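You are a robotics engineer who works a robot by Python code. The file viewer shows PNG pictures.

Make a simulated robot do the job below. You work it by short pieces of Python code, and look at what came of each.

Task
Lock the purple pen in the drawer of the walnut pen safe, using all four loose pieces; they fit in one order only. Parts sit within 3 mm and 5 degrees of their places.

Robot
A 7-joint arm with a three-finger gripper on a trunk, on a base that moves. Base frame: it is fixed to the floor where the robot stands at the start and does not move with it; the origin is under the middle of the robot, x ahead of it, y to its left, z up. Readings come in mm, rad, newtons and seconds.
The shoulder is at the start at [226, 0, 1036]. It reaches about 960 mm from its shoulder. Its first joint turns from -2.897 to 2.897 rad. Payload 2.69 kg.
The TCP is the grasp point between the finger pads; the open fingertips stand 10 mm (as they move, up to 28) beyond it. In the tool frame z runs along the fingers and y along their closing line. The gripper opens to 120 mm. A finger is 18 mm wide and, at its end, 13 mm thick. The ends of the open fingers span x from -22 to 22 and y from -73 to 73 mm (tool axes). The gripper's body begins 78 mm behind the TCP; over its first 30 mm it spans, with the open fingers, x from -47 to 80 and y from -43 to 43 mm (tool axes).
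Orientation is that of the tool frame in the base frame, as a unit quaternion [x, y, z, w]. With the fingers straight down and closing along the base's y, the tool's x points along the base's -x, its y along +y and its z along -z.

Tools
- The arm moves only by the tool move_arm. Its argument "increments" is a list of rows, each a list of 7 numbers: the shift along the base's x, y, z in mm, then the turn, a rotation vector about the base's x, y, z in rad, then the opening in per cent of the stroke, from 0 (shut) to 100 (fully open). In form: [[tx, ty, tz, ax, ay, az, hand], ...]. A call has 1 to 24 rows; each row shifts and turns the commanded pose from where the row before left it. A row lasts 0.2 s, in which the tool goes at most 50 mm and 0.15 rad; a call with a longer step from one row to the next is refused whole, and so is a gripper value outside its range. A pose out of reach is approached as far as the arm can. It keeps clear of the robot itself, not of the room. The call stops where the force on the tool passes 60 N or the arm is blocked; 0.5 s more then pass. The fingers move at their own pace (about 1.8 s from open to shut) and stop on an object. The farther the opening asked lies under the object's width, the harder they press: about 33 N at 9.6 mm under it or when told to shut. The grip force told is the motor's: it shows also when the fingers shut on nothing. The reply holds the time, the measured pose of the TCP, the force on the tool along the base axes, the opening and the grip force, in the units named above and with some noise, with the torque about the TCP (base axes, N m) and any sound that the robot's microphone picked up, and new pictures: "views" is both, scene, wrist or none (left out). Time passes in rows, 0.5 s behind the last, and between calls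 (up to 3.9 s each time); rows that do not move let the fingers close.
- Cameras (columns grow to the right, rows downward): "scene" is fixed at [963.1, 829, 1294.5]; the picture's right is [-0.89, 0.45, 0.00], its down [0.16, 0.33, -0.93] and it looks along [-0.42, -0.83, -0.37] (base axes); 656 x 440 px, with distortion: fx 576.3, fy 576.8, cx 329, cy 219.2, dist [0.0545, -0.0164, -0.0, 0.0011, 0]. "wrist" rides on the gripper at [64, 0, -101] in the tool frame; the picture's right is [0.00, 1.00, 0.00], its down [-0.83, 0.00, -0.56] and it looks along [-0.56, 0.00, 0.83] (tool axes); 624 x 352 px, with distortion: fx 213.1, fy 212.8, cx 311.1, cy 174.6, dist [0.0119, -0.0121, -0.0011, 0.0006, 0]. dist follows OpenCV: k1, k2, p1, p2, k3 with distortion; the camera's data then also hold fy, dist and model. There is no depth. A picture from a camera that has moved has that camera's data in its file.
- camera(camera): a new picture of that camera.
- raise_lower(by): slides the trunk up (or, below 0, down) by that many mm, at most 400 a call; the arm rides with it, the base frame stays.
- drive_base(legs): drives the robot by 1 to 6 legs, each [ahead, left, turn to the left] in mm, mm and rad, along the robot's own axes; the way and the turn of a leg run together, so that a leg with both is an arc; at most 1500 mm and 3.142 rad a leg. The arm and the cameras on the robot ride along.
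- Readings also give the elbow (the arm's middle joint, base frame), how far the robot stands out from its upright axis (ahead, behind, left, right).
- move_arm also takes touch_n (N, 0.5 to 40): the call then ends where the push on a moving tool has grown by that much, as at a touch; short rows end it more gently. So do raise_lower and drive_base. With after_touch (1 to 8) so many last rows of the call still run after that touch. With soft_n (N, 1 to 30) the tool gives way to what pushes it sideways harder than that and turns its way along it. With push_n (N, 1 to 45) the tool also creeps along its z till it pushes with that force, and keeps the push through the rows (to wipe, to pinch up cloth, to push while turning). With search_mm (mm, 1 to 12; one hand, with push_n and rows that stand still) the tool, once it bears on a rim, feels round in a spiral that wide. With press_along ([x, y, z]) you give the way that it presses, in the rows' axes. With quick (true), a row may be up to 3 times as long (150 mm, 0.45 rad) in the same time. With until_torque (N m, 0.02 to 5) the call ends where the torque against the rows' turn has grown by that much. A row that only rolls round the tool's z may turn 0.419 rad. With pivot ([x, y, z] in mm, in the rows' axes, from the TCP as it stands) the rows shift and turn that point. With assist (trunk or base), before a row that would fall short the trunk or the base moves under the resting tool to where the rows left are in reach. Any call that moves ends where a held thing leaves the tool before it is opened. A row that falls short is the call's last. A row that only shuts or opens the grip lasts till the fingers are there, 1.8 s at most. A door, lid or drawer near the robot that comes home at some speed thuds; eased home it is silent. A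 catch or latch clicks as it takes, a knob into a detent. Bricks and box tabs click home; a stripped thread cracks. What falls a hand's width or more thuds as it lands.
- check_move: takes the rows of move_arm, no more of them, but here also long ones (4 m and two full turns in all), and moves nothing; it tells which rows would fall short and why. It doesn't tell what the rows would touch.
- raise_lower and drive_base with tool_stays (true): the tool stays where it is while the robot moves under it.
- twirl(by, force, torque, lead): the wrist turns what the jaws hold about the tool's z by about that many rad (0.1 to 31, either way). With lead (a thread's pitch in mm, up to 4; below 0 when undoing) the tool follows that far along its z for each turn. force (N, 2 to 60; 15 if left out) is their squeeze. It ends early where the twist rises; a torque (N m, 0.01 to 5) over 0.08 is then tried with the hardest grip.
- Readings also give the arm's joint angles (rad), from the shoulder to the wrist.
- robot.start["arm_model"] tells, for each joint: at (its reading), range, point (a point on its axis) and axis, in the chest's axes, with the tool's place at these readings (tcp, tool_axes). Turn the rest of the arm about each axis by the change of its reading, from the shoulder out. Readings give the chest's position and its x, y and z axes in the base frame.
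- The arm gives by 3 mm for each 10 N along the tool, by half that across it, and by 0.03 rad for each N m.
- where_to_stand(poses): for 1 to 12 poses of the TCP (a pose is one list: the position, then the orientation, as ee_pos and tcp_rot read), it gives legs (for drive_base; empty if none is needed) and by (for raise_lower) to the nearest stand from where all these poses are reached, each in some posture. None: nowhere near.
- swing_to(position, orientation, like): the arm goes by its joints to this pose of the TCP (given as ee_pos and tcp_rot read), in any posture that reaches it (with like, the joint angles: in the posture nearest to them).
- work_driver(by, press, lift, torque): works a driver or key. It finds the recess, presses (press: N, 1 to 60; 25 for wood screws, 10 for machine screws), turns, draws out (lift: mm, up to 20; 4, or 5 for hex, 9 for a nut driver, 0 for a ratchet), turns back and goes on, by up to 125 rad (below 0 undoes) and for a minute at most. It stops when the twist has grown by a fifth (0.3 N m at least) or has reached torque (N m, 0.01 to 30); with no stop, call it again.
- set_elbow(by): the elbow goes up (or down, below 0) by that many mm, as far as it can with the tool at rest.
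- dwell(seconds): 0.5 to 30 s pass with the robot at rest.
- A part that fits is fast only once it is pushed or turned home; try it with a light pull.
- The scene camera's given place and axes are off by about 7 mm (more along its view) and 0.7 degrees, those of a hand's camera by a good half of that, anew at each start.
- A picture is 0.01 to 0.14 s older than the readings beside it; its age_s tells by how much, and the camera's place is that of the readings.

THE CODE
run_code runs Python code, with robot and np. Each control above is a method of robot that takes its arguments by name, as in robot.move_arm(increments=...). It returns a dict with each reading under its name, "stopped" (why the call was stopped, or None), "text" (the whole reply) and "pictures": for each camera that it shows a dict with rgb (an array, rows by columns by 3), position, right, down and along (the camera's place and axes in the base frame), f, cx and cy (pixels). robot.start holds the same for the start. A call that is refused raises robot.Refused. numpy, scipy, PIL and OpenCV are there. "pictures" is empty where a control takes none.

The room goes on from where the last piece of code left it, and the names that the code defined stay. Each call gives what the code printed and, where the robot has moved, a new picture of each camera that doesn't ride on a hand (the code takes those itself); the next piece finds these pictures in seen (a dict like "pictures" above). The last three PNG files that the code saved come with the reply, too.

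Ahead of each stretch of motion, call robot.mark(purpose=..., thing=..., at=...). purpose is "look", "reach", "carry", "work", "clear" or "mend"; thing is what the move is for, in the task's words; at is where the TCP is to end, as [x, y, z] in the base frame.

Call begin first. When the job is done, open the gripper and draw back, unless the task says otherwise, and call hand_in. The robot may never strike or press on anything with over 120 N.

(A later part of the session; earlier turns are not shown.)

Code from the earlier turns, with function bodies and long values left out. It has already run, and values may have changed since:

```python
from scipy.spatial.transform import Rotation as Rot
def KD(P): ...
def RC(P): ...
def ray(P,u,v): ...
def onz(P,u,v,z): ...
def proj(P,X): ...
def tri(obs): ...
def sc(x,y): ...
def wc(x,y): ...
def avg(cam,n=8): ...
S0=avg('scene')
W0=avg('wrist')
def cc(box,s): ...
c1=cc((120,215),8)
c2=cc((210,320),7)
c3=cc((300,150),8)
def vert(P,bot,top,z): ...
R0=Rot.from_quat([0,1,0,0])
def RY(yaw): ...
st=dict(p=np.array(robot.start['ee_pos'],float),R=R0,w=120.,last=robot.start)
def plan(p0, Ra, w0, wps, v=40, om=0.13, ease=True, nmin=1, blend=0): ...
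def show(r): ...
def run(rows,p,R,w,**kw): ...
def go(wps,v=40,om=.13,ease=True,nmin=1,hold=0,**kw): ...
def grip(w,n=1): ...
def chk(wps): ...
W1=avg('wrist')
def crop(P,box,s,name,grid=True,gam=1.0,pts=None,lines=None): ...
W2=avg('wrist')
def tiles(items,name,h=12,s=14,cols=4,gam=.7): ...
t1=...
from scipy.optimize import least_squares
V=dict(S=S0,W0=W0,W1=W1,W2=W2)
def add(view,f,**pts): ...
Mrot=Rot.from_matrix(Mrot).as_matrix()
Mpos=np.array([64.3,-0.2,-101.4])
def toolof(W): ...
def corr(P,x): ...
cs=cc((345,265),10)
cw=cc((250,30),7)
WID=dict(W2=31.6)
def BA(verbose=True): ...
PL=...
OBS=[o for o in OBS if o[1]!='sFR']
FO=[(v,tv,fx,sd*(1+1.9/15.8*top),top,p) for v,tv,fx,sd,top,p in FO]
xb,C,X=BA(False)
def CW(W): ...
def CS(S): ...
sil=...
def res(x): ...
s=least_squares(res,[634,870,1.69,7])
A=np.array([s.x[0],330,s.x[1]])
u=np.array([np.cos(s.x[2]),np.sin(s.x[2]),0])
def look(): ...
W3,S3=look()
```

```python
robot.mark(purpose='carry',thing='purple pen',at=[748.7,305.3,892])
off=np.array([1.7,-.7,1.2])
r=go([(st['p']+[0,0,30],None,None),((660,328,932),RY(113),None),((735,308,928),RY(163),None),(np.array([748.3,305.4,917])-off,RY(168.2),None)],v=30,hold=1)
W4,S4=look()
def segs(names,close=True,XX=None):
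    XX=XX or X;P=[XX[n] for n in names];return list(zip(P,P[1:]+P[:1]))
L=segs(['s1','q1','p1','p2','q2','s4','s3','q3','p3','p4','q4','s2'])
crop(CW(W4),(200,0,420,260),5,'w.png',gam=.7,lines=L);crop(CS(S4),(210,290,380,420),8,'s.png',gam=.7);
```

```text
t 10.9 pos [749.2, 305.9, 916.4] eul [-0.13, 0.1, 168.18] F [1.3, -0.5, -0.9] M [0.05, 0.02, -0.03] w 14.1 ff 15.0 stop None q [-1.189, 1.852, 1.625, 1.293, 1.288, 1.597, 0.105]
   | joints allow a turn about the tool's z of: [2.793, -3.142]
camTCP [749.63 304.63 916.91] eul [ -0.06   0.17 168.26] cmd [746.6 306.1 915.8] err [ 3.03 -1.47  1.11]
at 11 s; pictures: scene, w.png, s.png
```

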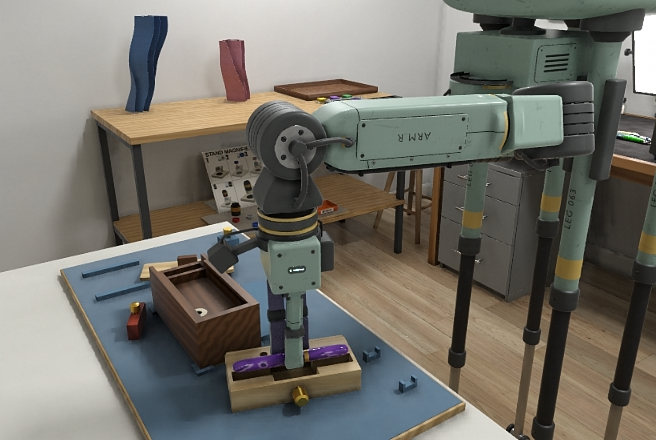

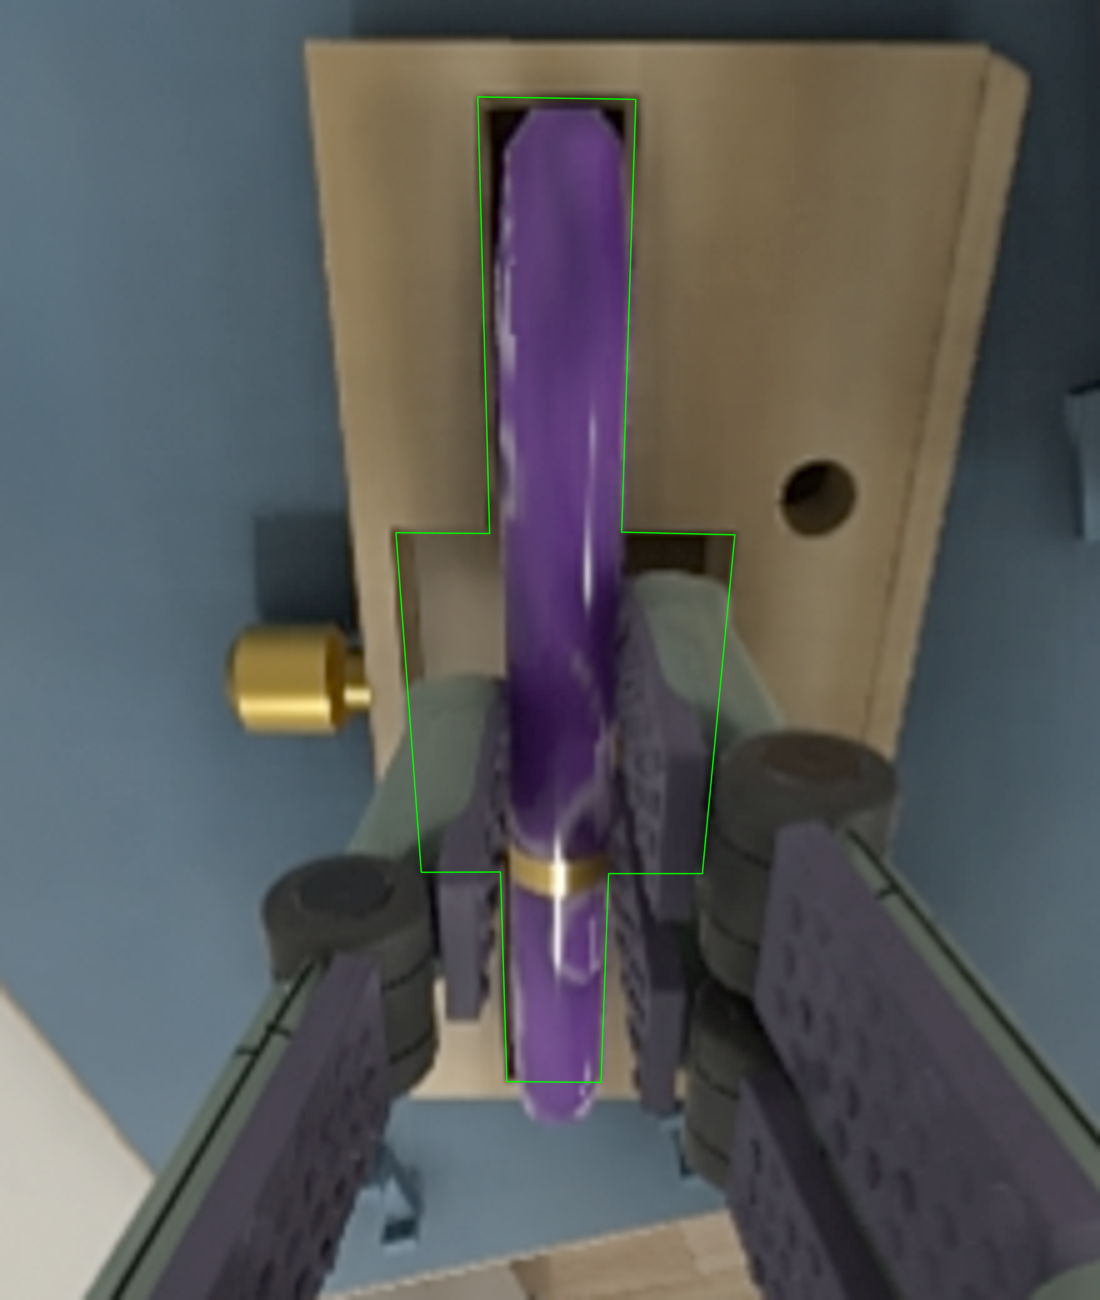

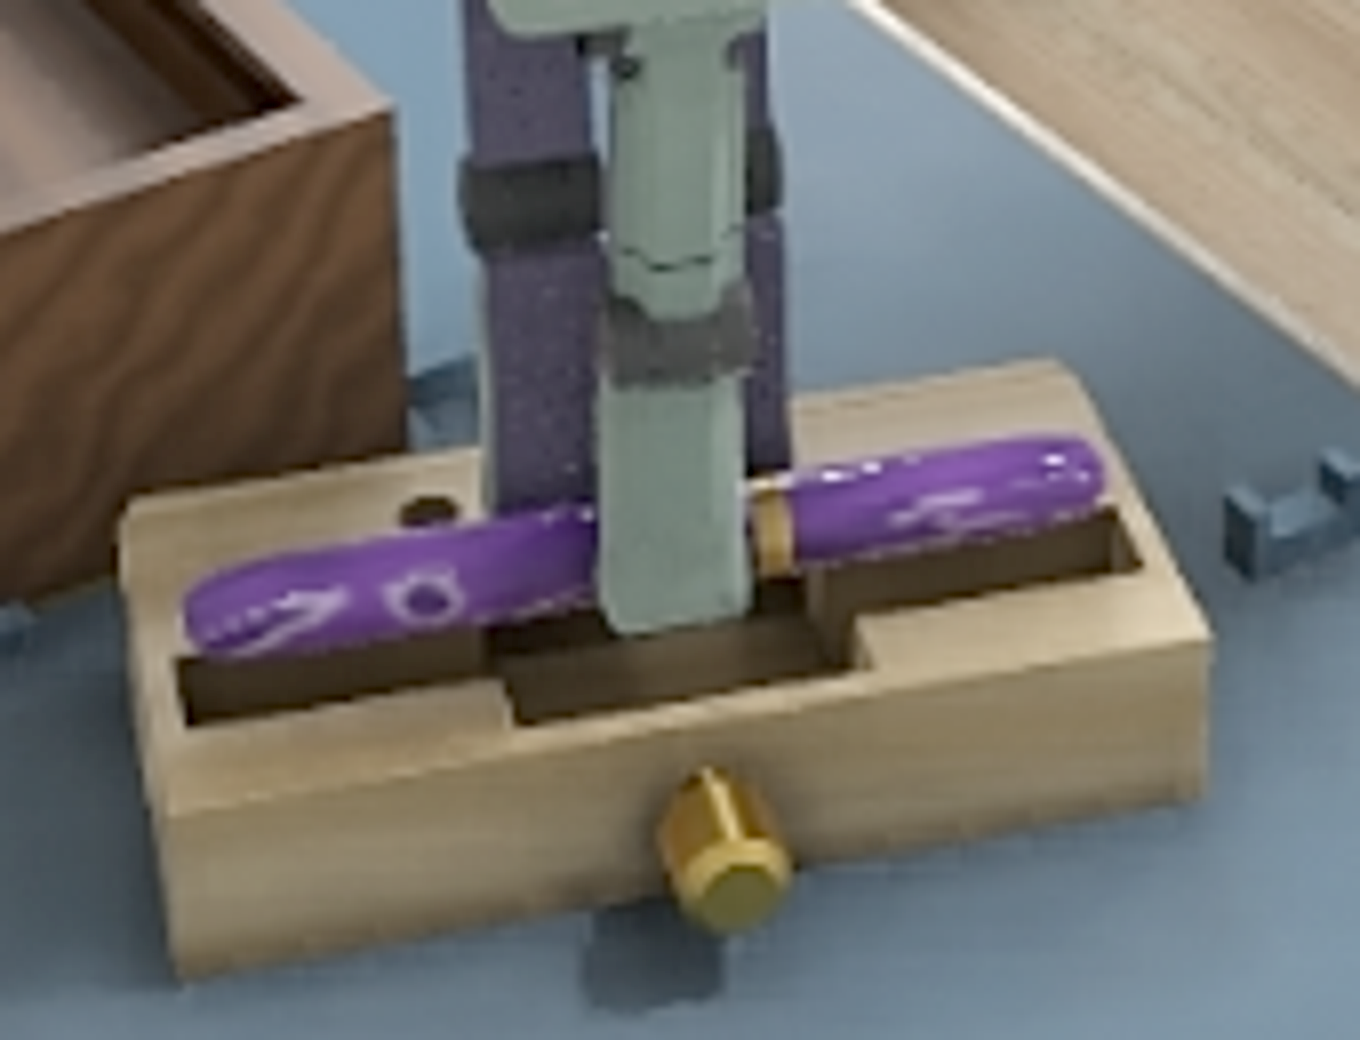

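```python
r=go([(st['p']+[-1.3,.35,-4],None,None),(st['p']+[-1.3,.35,-24.3],None,None)],v=5,touch_n=5)
W5,S5=look()
crop(CW(W5),(190,0,430,280),5,'w.png',gam=.7,lines=L);crop(CS(S5),(210,290,380,420),8,'s.png',gam=.7);
```

```text
t 12.6 pos [745.6, 307.7, 891.8] eul [-0.13, 0.1, 168.18] F [0.9, 0.3, 0.1] M [-0.04, 0.02, 0.01] w 13.6 ff 14.3 stop None q [-1.204, 1.822, 1.646, 1.328, 1.311, 1.559, 0.093]
   | joints allow a turn about the tool's z of: [2.793, -3.142]
camTCP [745.75 307.11 892.4 ] eul [ -0.02   0.09 168.33] cmd [745.3  306.45 891.5 ] err [0.45 0.66 0.9 ]
at 13 s; pictures: scene, w.png, s.png
```

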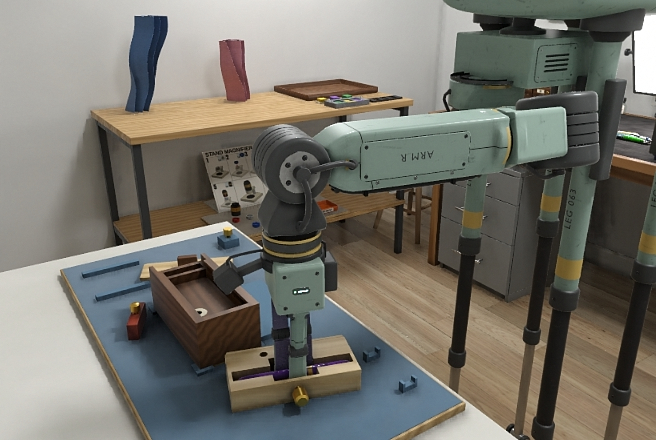

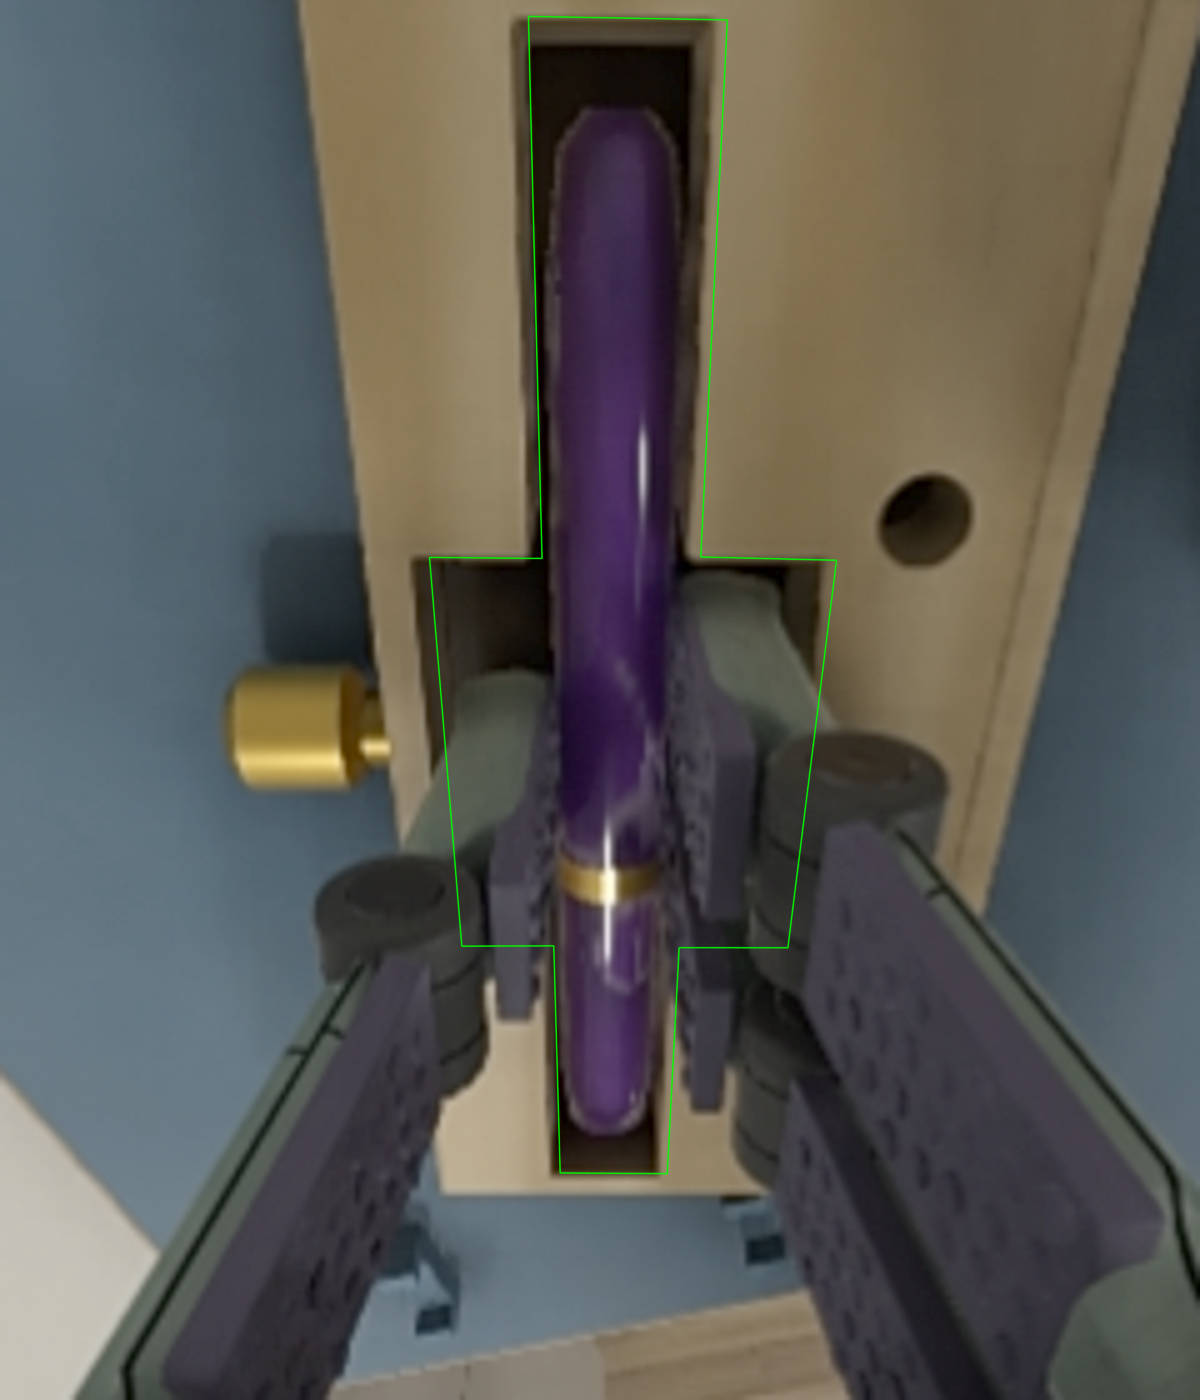

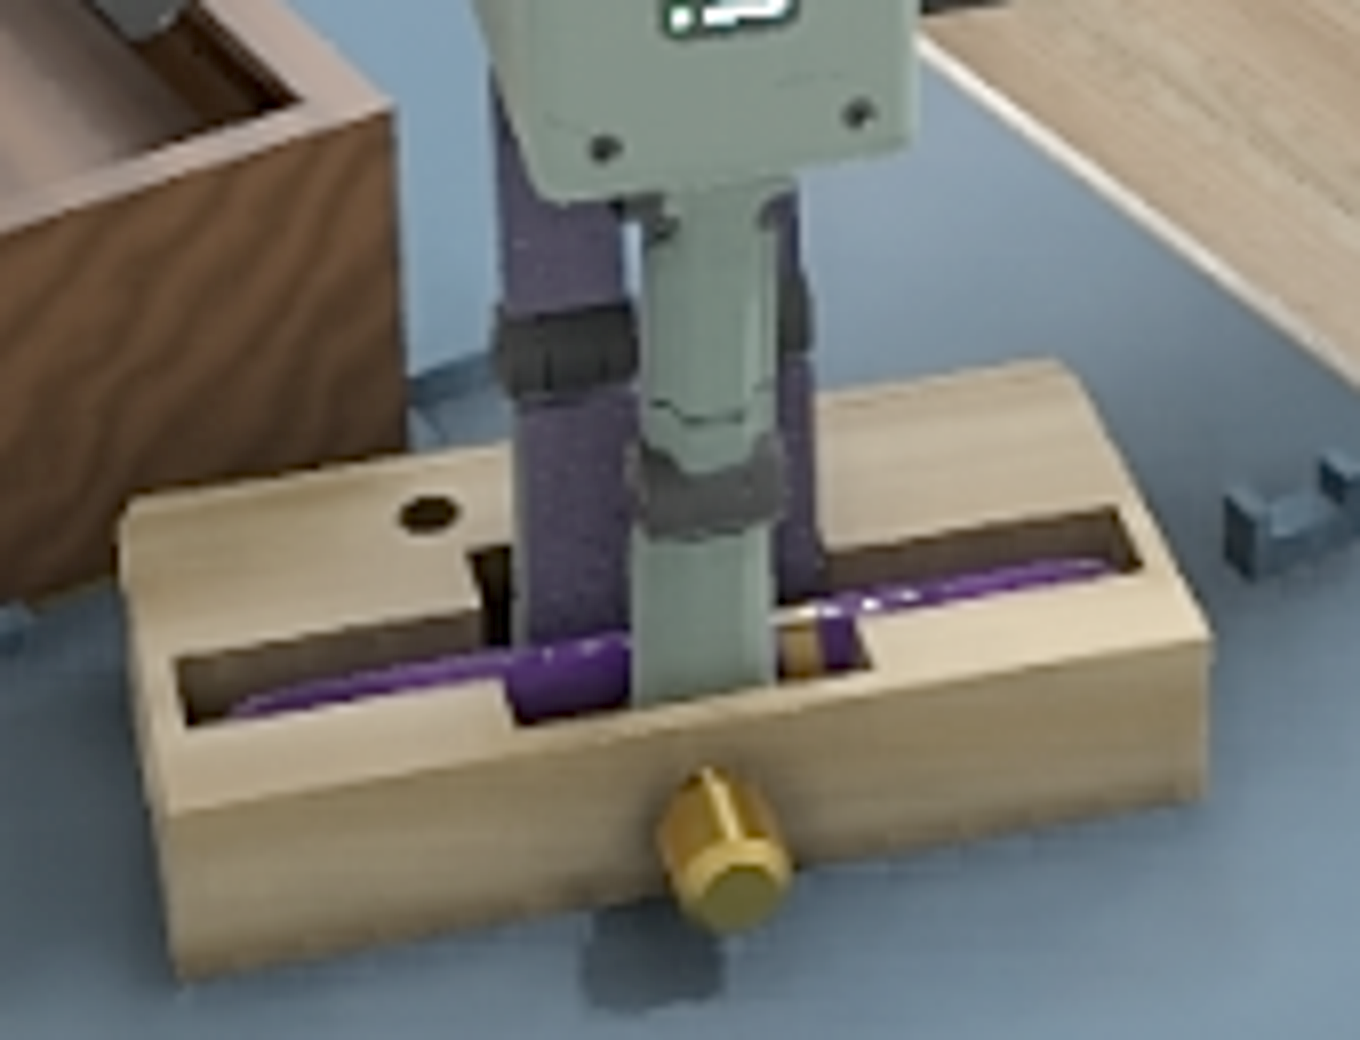

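```python
P=CW(W4);f=cc((200,0),5);a=np.array([.979,-.204,0]);n=np.array([.204,.979,0]);F0=(X['da']+X['db'])/2
for nm,p,z in [('knobtip',(227,680),866.5),('rear',(1030,85),879),('rear2',(935,560),879),('nose',(985,45),881),('front',(305,40),881),('hole',(818,497),881),('holeL',(779,497),881),('holeR',(857,497),881)]:
    q=onz(P,*f(*p),z)-F0;print(nm,round(q@a,1),round(q@n,1))
print('knob',tri([(P,*f(229,680)),(C['S'],*c2(645,572))]))
robot.mark(purpose='clear',thing='purple pen',at=[746,307,917])
r=grip(16.3,1)
r=go([(st['p']+[0,0,22],None,None)],v=9)
Wt,St=look()
crop(CW(Wt),(190,0,430,280),4,'w.png',gam=.7,lines=L);
```

```text
knobtip -0.9 23.9
rear 71.8 -75.8
rear2 21.7 -75.9
nose 74.9 -69.7
front 75.1 -0.5
hole 30.2 -59.0
holeL 30.2 -54.1
holeR 30.2 -63.9
knob (array([759.3, 353.4, 869.5]), [0.1, 0.1])
t 13.2 pos [745.6, 306.1, 891.0] eul [-0.13, 0.1, 168.18] F [-0.8, -0.3, 0.9] M [0.01, 0.01, -0.02] w 15.9 ff 0.1 stop None q [-1.206, 1.822, 1.646, 1.332, 1.311, 1.559, 0.089]
   | mean force: [0.2, 0.09, -0.42] | joints allow a turn about the tool's z of: [2.793, -3.142]
t 14.4 pos [746.9, 306.1, 913.6] eul [-0.01, 0.11, 168.18] F [-0.2, -0.7, 0.2] M [0.01, 0.02, 0.02] w 15.9 ff 0.1 stop None q [-1.197, 1.848, 1.627, 1.307, 1.29, 1.59, 0.101]
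   | joints allow a turn about the tool's z of: [2.793, -3.142]
camTCP [747.59 305.22 914.19] eul [ -0.07   0.1  168.31] cmd [745.3  306.45 913.5 ] err [ 2.29 -1.23  0.69]
at 14 s; pictures: scene, w.png
```

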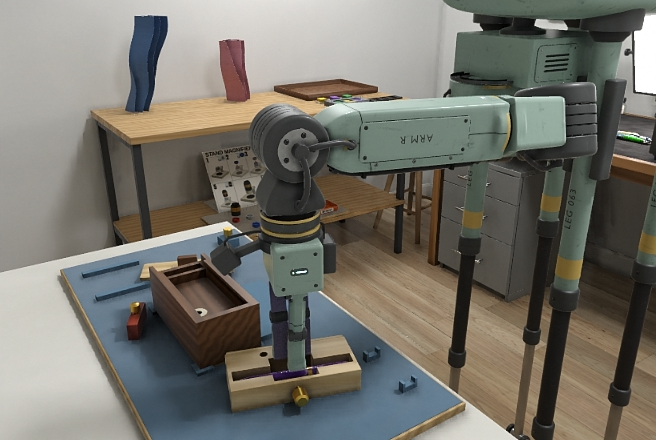

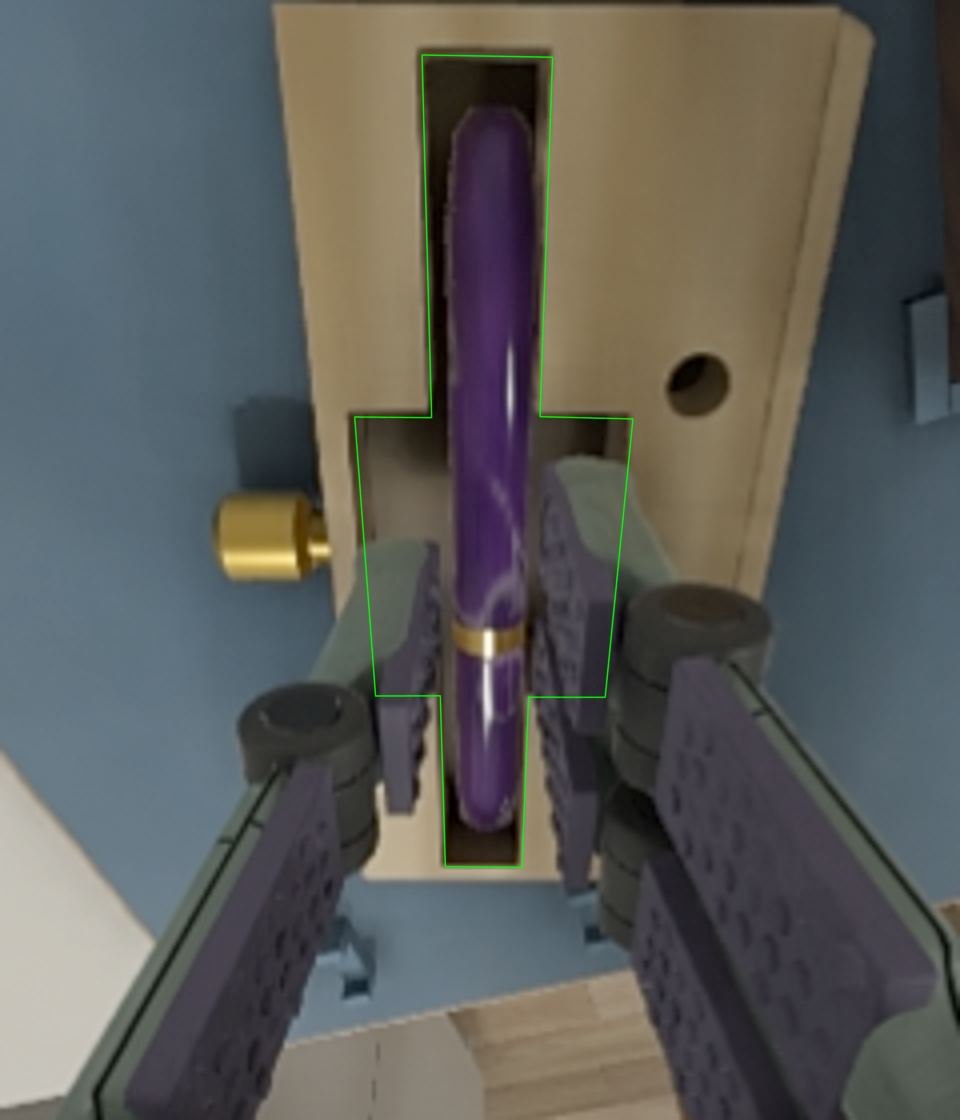

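```python
robot.mark(purpose='reach',thing='drawer',at=[749,305.3,880])
r=grip(110,1)
r=go([((748.3,305,905),None,None),((748.3,305,879),None,None)],v=14)
W6,S6=look()
crop(CW(W6),(120,0,520,280),4,'w.png',gam=.7,lines=L);crop(CS(S6),(210,290,380,420),8,'s.png',gam=.7);
```

```text
t 15.9 pos [746.9, 306.0, 913.5] eul [-0.01, 0.11, 168.18] F [-1.0, -0.8, -0.2] M [-0.01, 0.01, 0.0] w 109.6 ff 0.0 stop None q [-1.197, 1.848, 1.625, 1.307, 1.29, 1.59, 0.101]
   | mean force: [-0.1, -0.11, 0.06] | joints allow a turn about the tool's z of: [2.793, -3.142]
t 17.3 pos [748.9, 306.0, 879.4] eul [-0.01, 0.11, 168.18] F [0.0, -0.1, -0.2] M [0.02, -0.02, 0.03] w 109.6 ff 0.0 stop None q [-1.197, 1.806, 1.658, 1.328, 1.321, 1.545, 0.089]
   | joints allow a turn about the tool's z of: [2.793, -3.142]
camTCP [748.13 304.04 880.39] eul [ -0.09   0.19 168.38] cmd [748.3 305.  879. ] err [-0.17 -0.96  1.39]
at 17 s; pictures: scene, w.png, s.png
```

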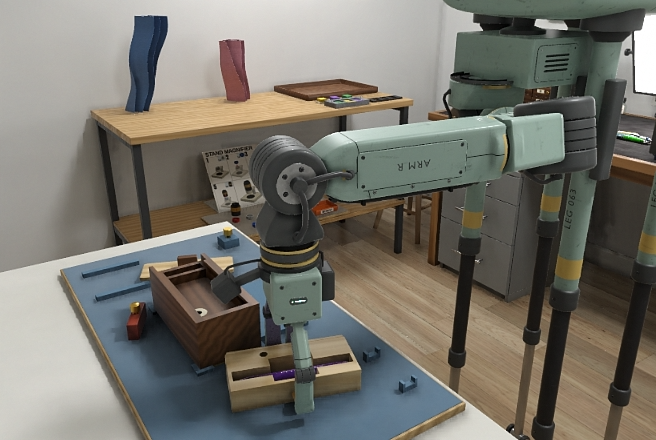

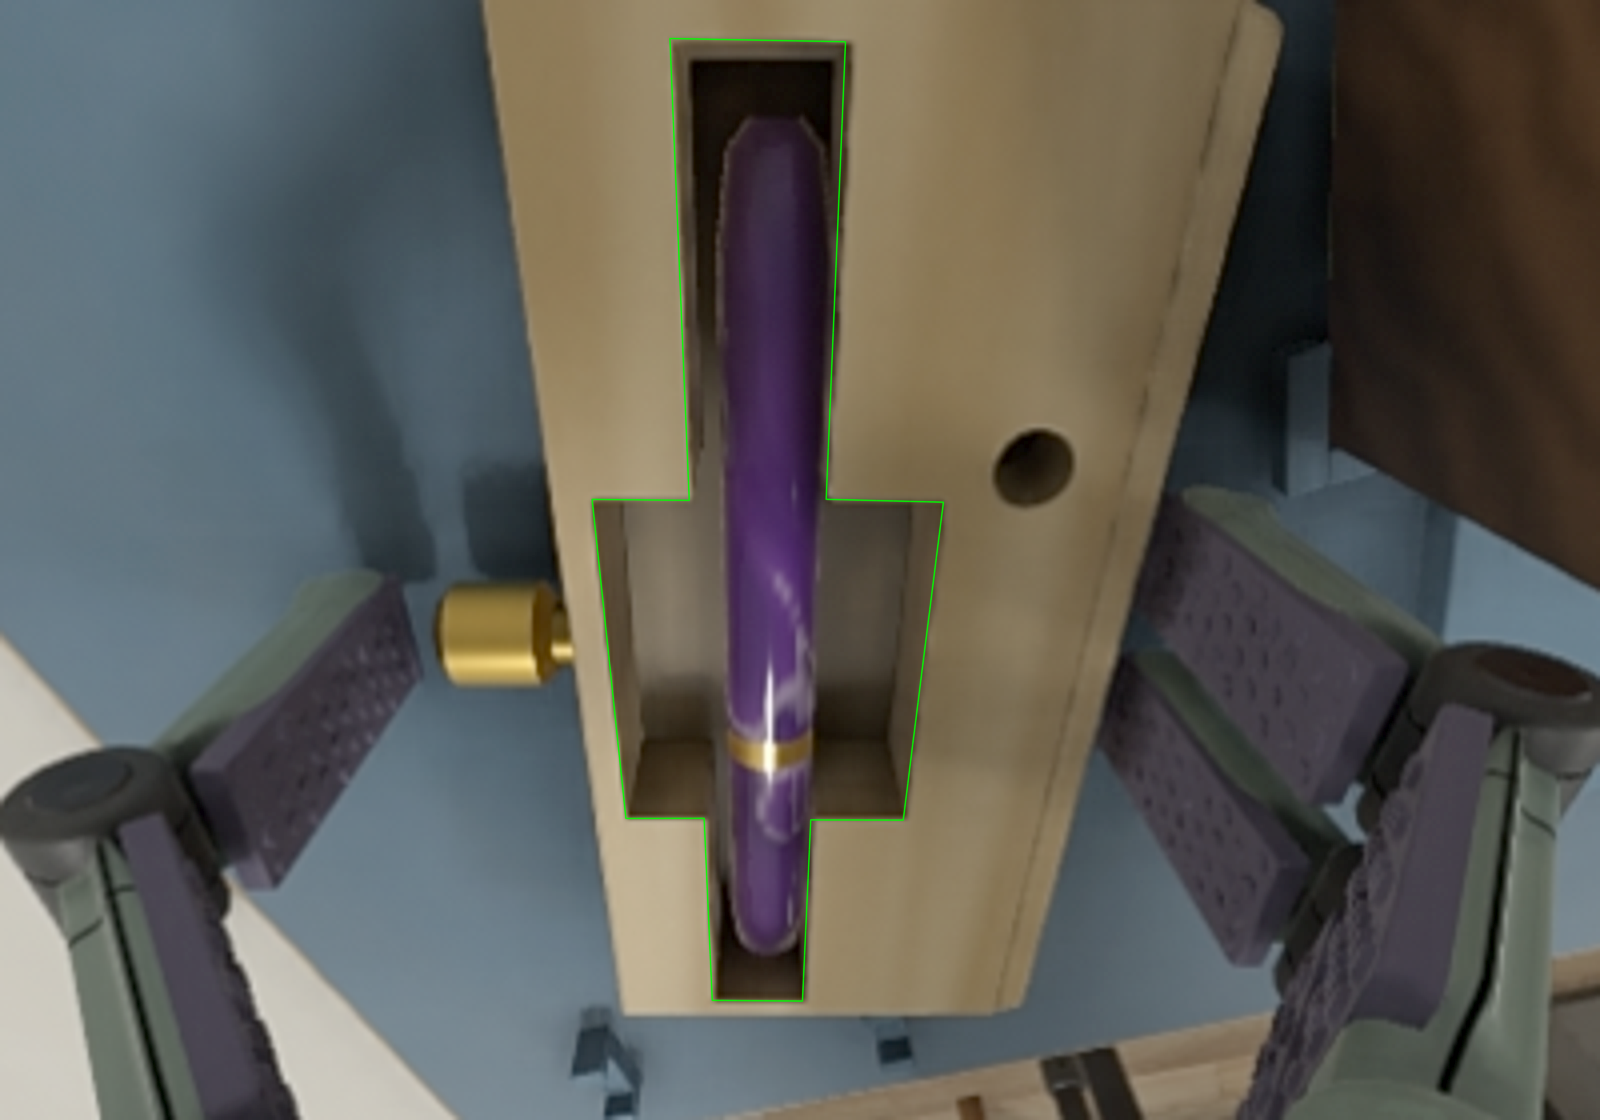

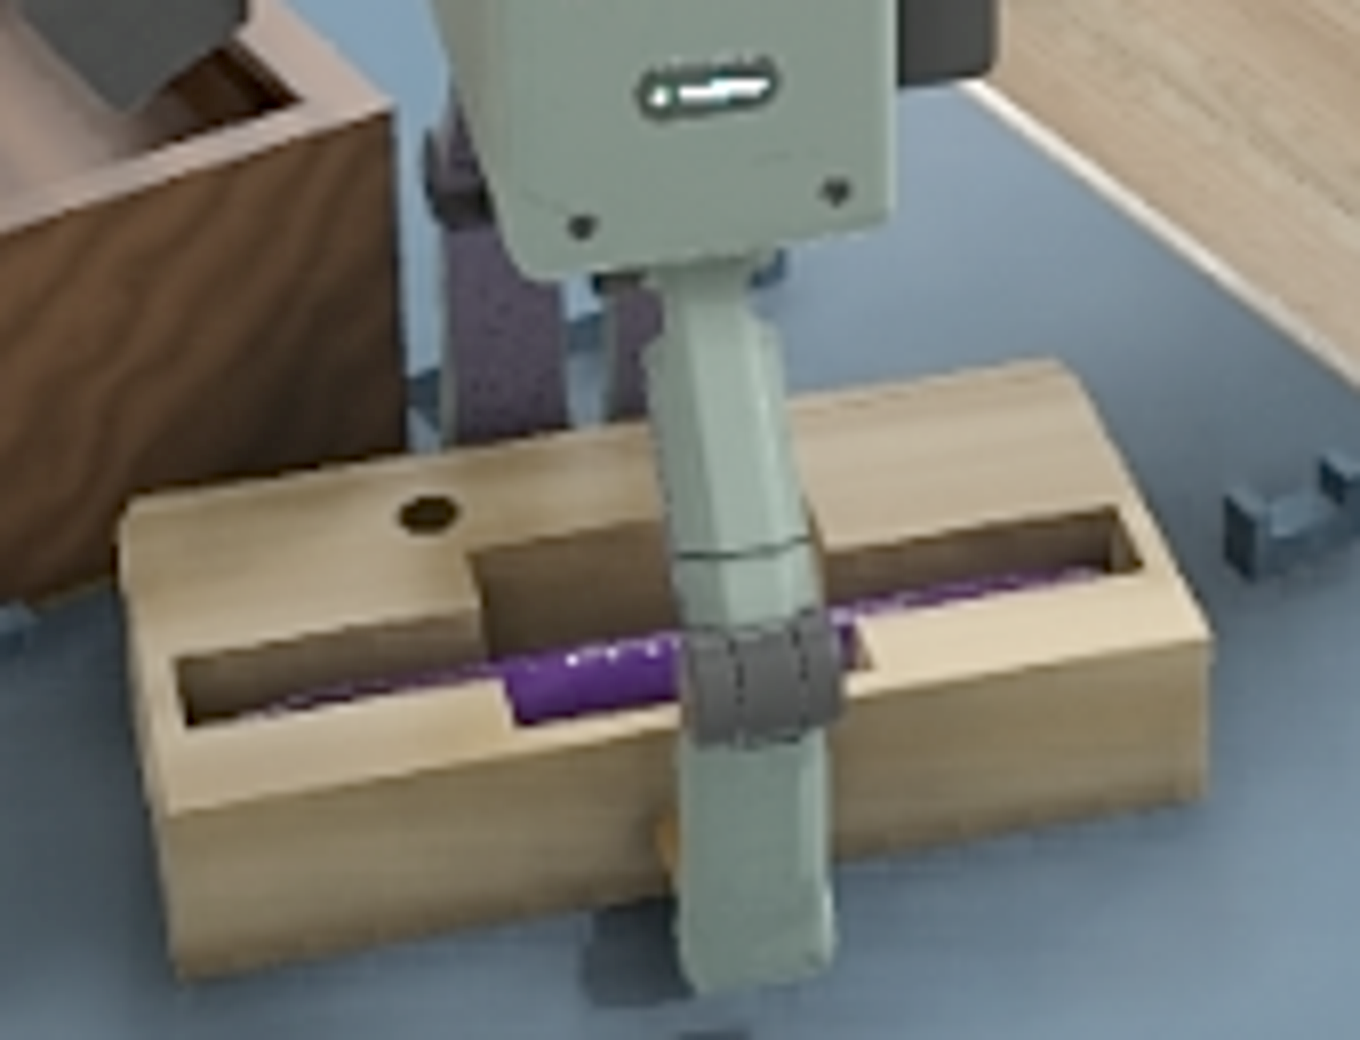

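```python
r=grip(91,2)
W7,S7=look()
th=np.radians(7.0);ex=np.array([np.cos(th),np.sin(th),0]);ey=np.array([-np.sin(th),np.cos(th),0]);ez=np.array([0,0,1.])
O=X['sFL'].copy();O[2]=0
def toS(p): q=np.array(p)-O; return np.array([q@ex,q@ey,q[2]])
def frS(x,y,z): return O+x*ex+y*ey+z*ez
def onpl(P,uv,p0,nrm):
    o,d=ray(P,*uv);return o+d*((p0-o)@nrm)/(d@nrm)
for k in ['sFL','sRL','sRR','iFL','sh','apL','apR','pin']: print(k,toS(X[k]))
f=cc((205,125),8)
for p in [(362,447),(332,547),(1068,775),(1052,665),(292,425),(1112,682),(192,642)]: print(p,toS(onpl(C['W1'],f(*p),O,ex)))
crop(CW(W7),(120,0,520,280),4,'w.png',gam=.7,lines=L);
```

```text
t 18.5 pos [749.1, 306.0, 879.0] eul [-0.13, 0.1, 168.18] F [-0.5, 1.1, 0.7] M [-0.02, -0.04, -0.01] w 97.7 ff 19.0 stop None q [-1.197, 1.806, 1.658, 1.326, 1.323, 1.543, 0.089]
   | mean force: [0.14, 0.5, 0.45] | joints allow a turn about the tool's z of: [2.793, -3.142]
camTCP [748.35 304.1  880.09] eul [ -0.13   0.19 168.38] cmd [748.3 305.  879. ] err [ 0.05 -0.9   1.09]
sFL [  0.     0.   921.92]
sRL [ 83.52   0.86 921.99]
sRR [  83.39 -178.22  921.99]
iFL [ 11.77  -7.3  922.03]
sh [ 58.35 -59.04 898.64]
apL [-81.07 -15.01 858.83]
apR [ -82.14 -161.03  858.86]
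pin [-102.93 -328.12  884.45]
(362, 447) [  -0.   -164.59  859.9 ]
(332, 547) [  -0.   -162.85  890.33]
(1068, 775) [  0.   -14.15 890.4 ]
(1052, 665) [ -0.   -13.95 858.07]
(292, 425) [   0.   -178.26  860.1 ]
(1112, 682) [  0.     0.74 857.24]
(192, 642) [  -0.   -177.78  922.45]
at 19 s; pictures: scene, w.png
```

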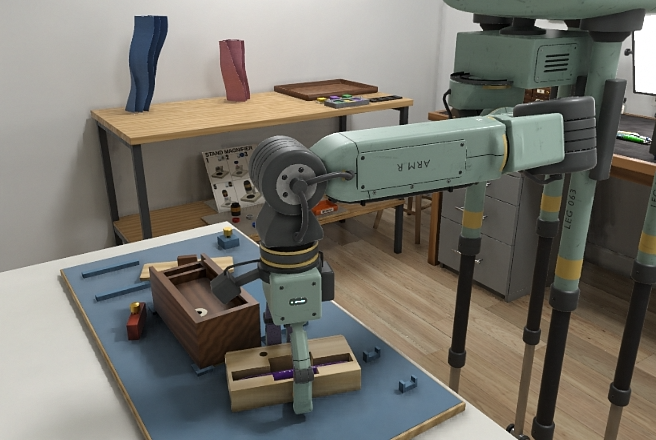

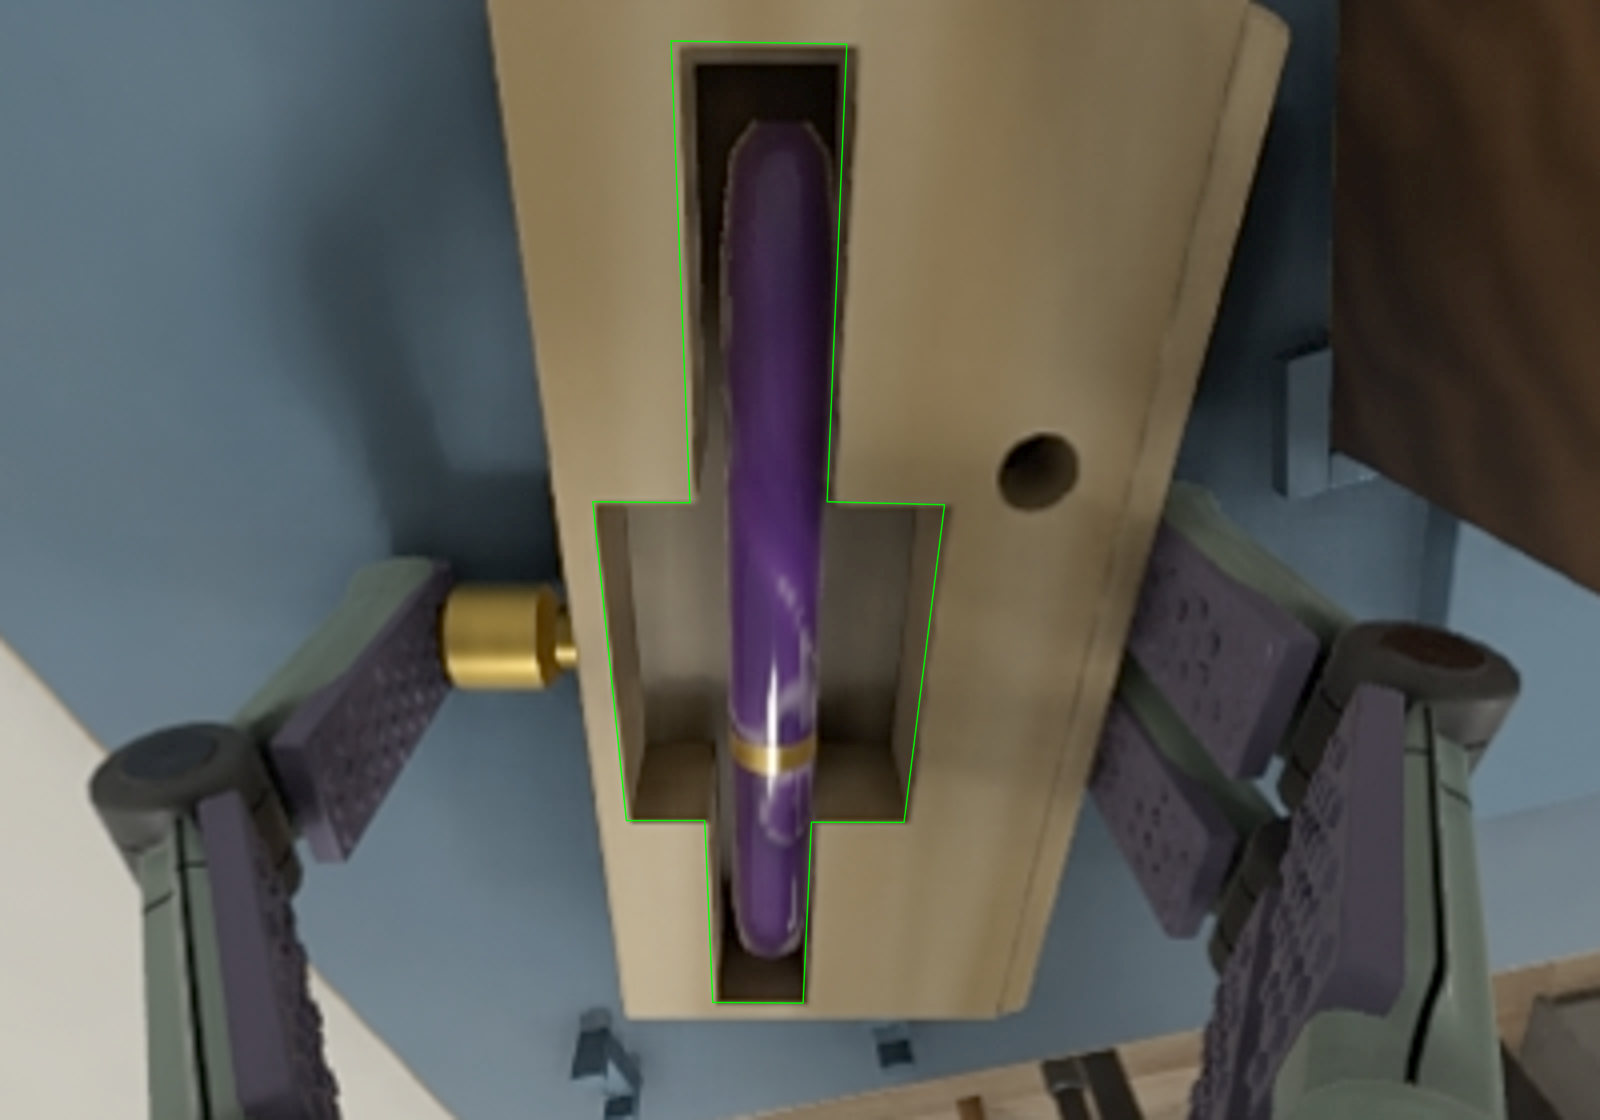

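```python
tgt=frS(-78,-89.2,886)
robot.mark(purpose='carry',thing='drawer',at=tgt.round(1).tolist())
r=go([((746,307,915),None,None),((735,300,955),RY(172),None),((690,235,965),RY(212),None),(frS(-88,-70,950),RY(268),None),(frS(-83,-88.5,925),RY(277),None),(frS(-80,-89.2,900),RY(277),None)],v=30,om=.13,hold=1)
W8,S8=look()
def box(x0,x1,y0,y1,z): 
    P=[frS(x0,y0,z),frS(x1,y0,z),frS(x1,y1,z),frS(x0,y1,z)];return list(zip(P,P[1:]+P[:1]))
LS=box(0,83.5,.4,-178.2,922)+box(-81.5,0,-15,-161,858.8)+[(frS(0,y,858.8),frS(0,y,890.4)) for y in (-13.2,-164.6)]+[(frS(0,-13.2,890.4),frS(0,-164.6,890.4))]
crop(CW(W8),(150,0,624,290),4,'w.png',gam=.6,lines=LS);crop(CS(S8),(180,220,360,370),8,'s.png',gam=.7);
```

```text
t 23.0 pos [686.4, 120.0, 900.1] eul [0.08, -0.09, -83.19] F [-0.5, -0.6, -1.5] M [-0.02, 0.04, 0.0] w 97.7 ff 19.2 stop None q [-1.215, 1.901, 1.557, 1.859, 1.25, 1.492, -2.323]
   | joints allow a turn about the tool's z of: [5.411, -0.698]
camTCP [687.74 120.24 901.25] eul [ -0.06   0.04 -83.16] cmd [687.78 118.43 900.  ] err [-0.04  1.81  1.25]
at 23 s; pictures: scene, w.png, s.png
```

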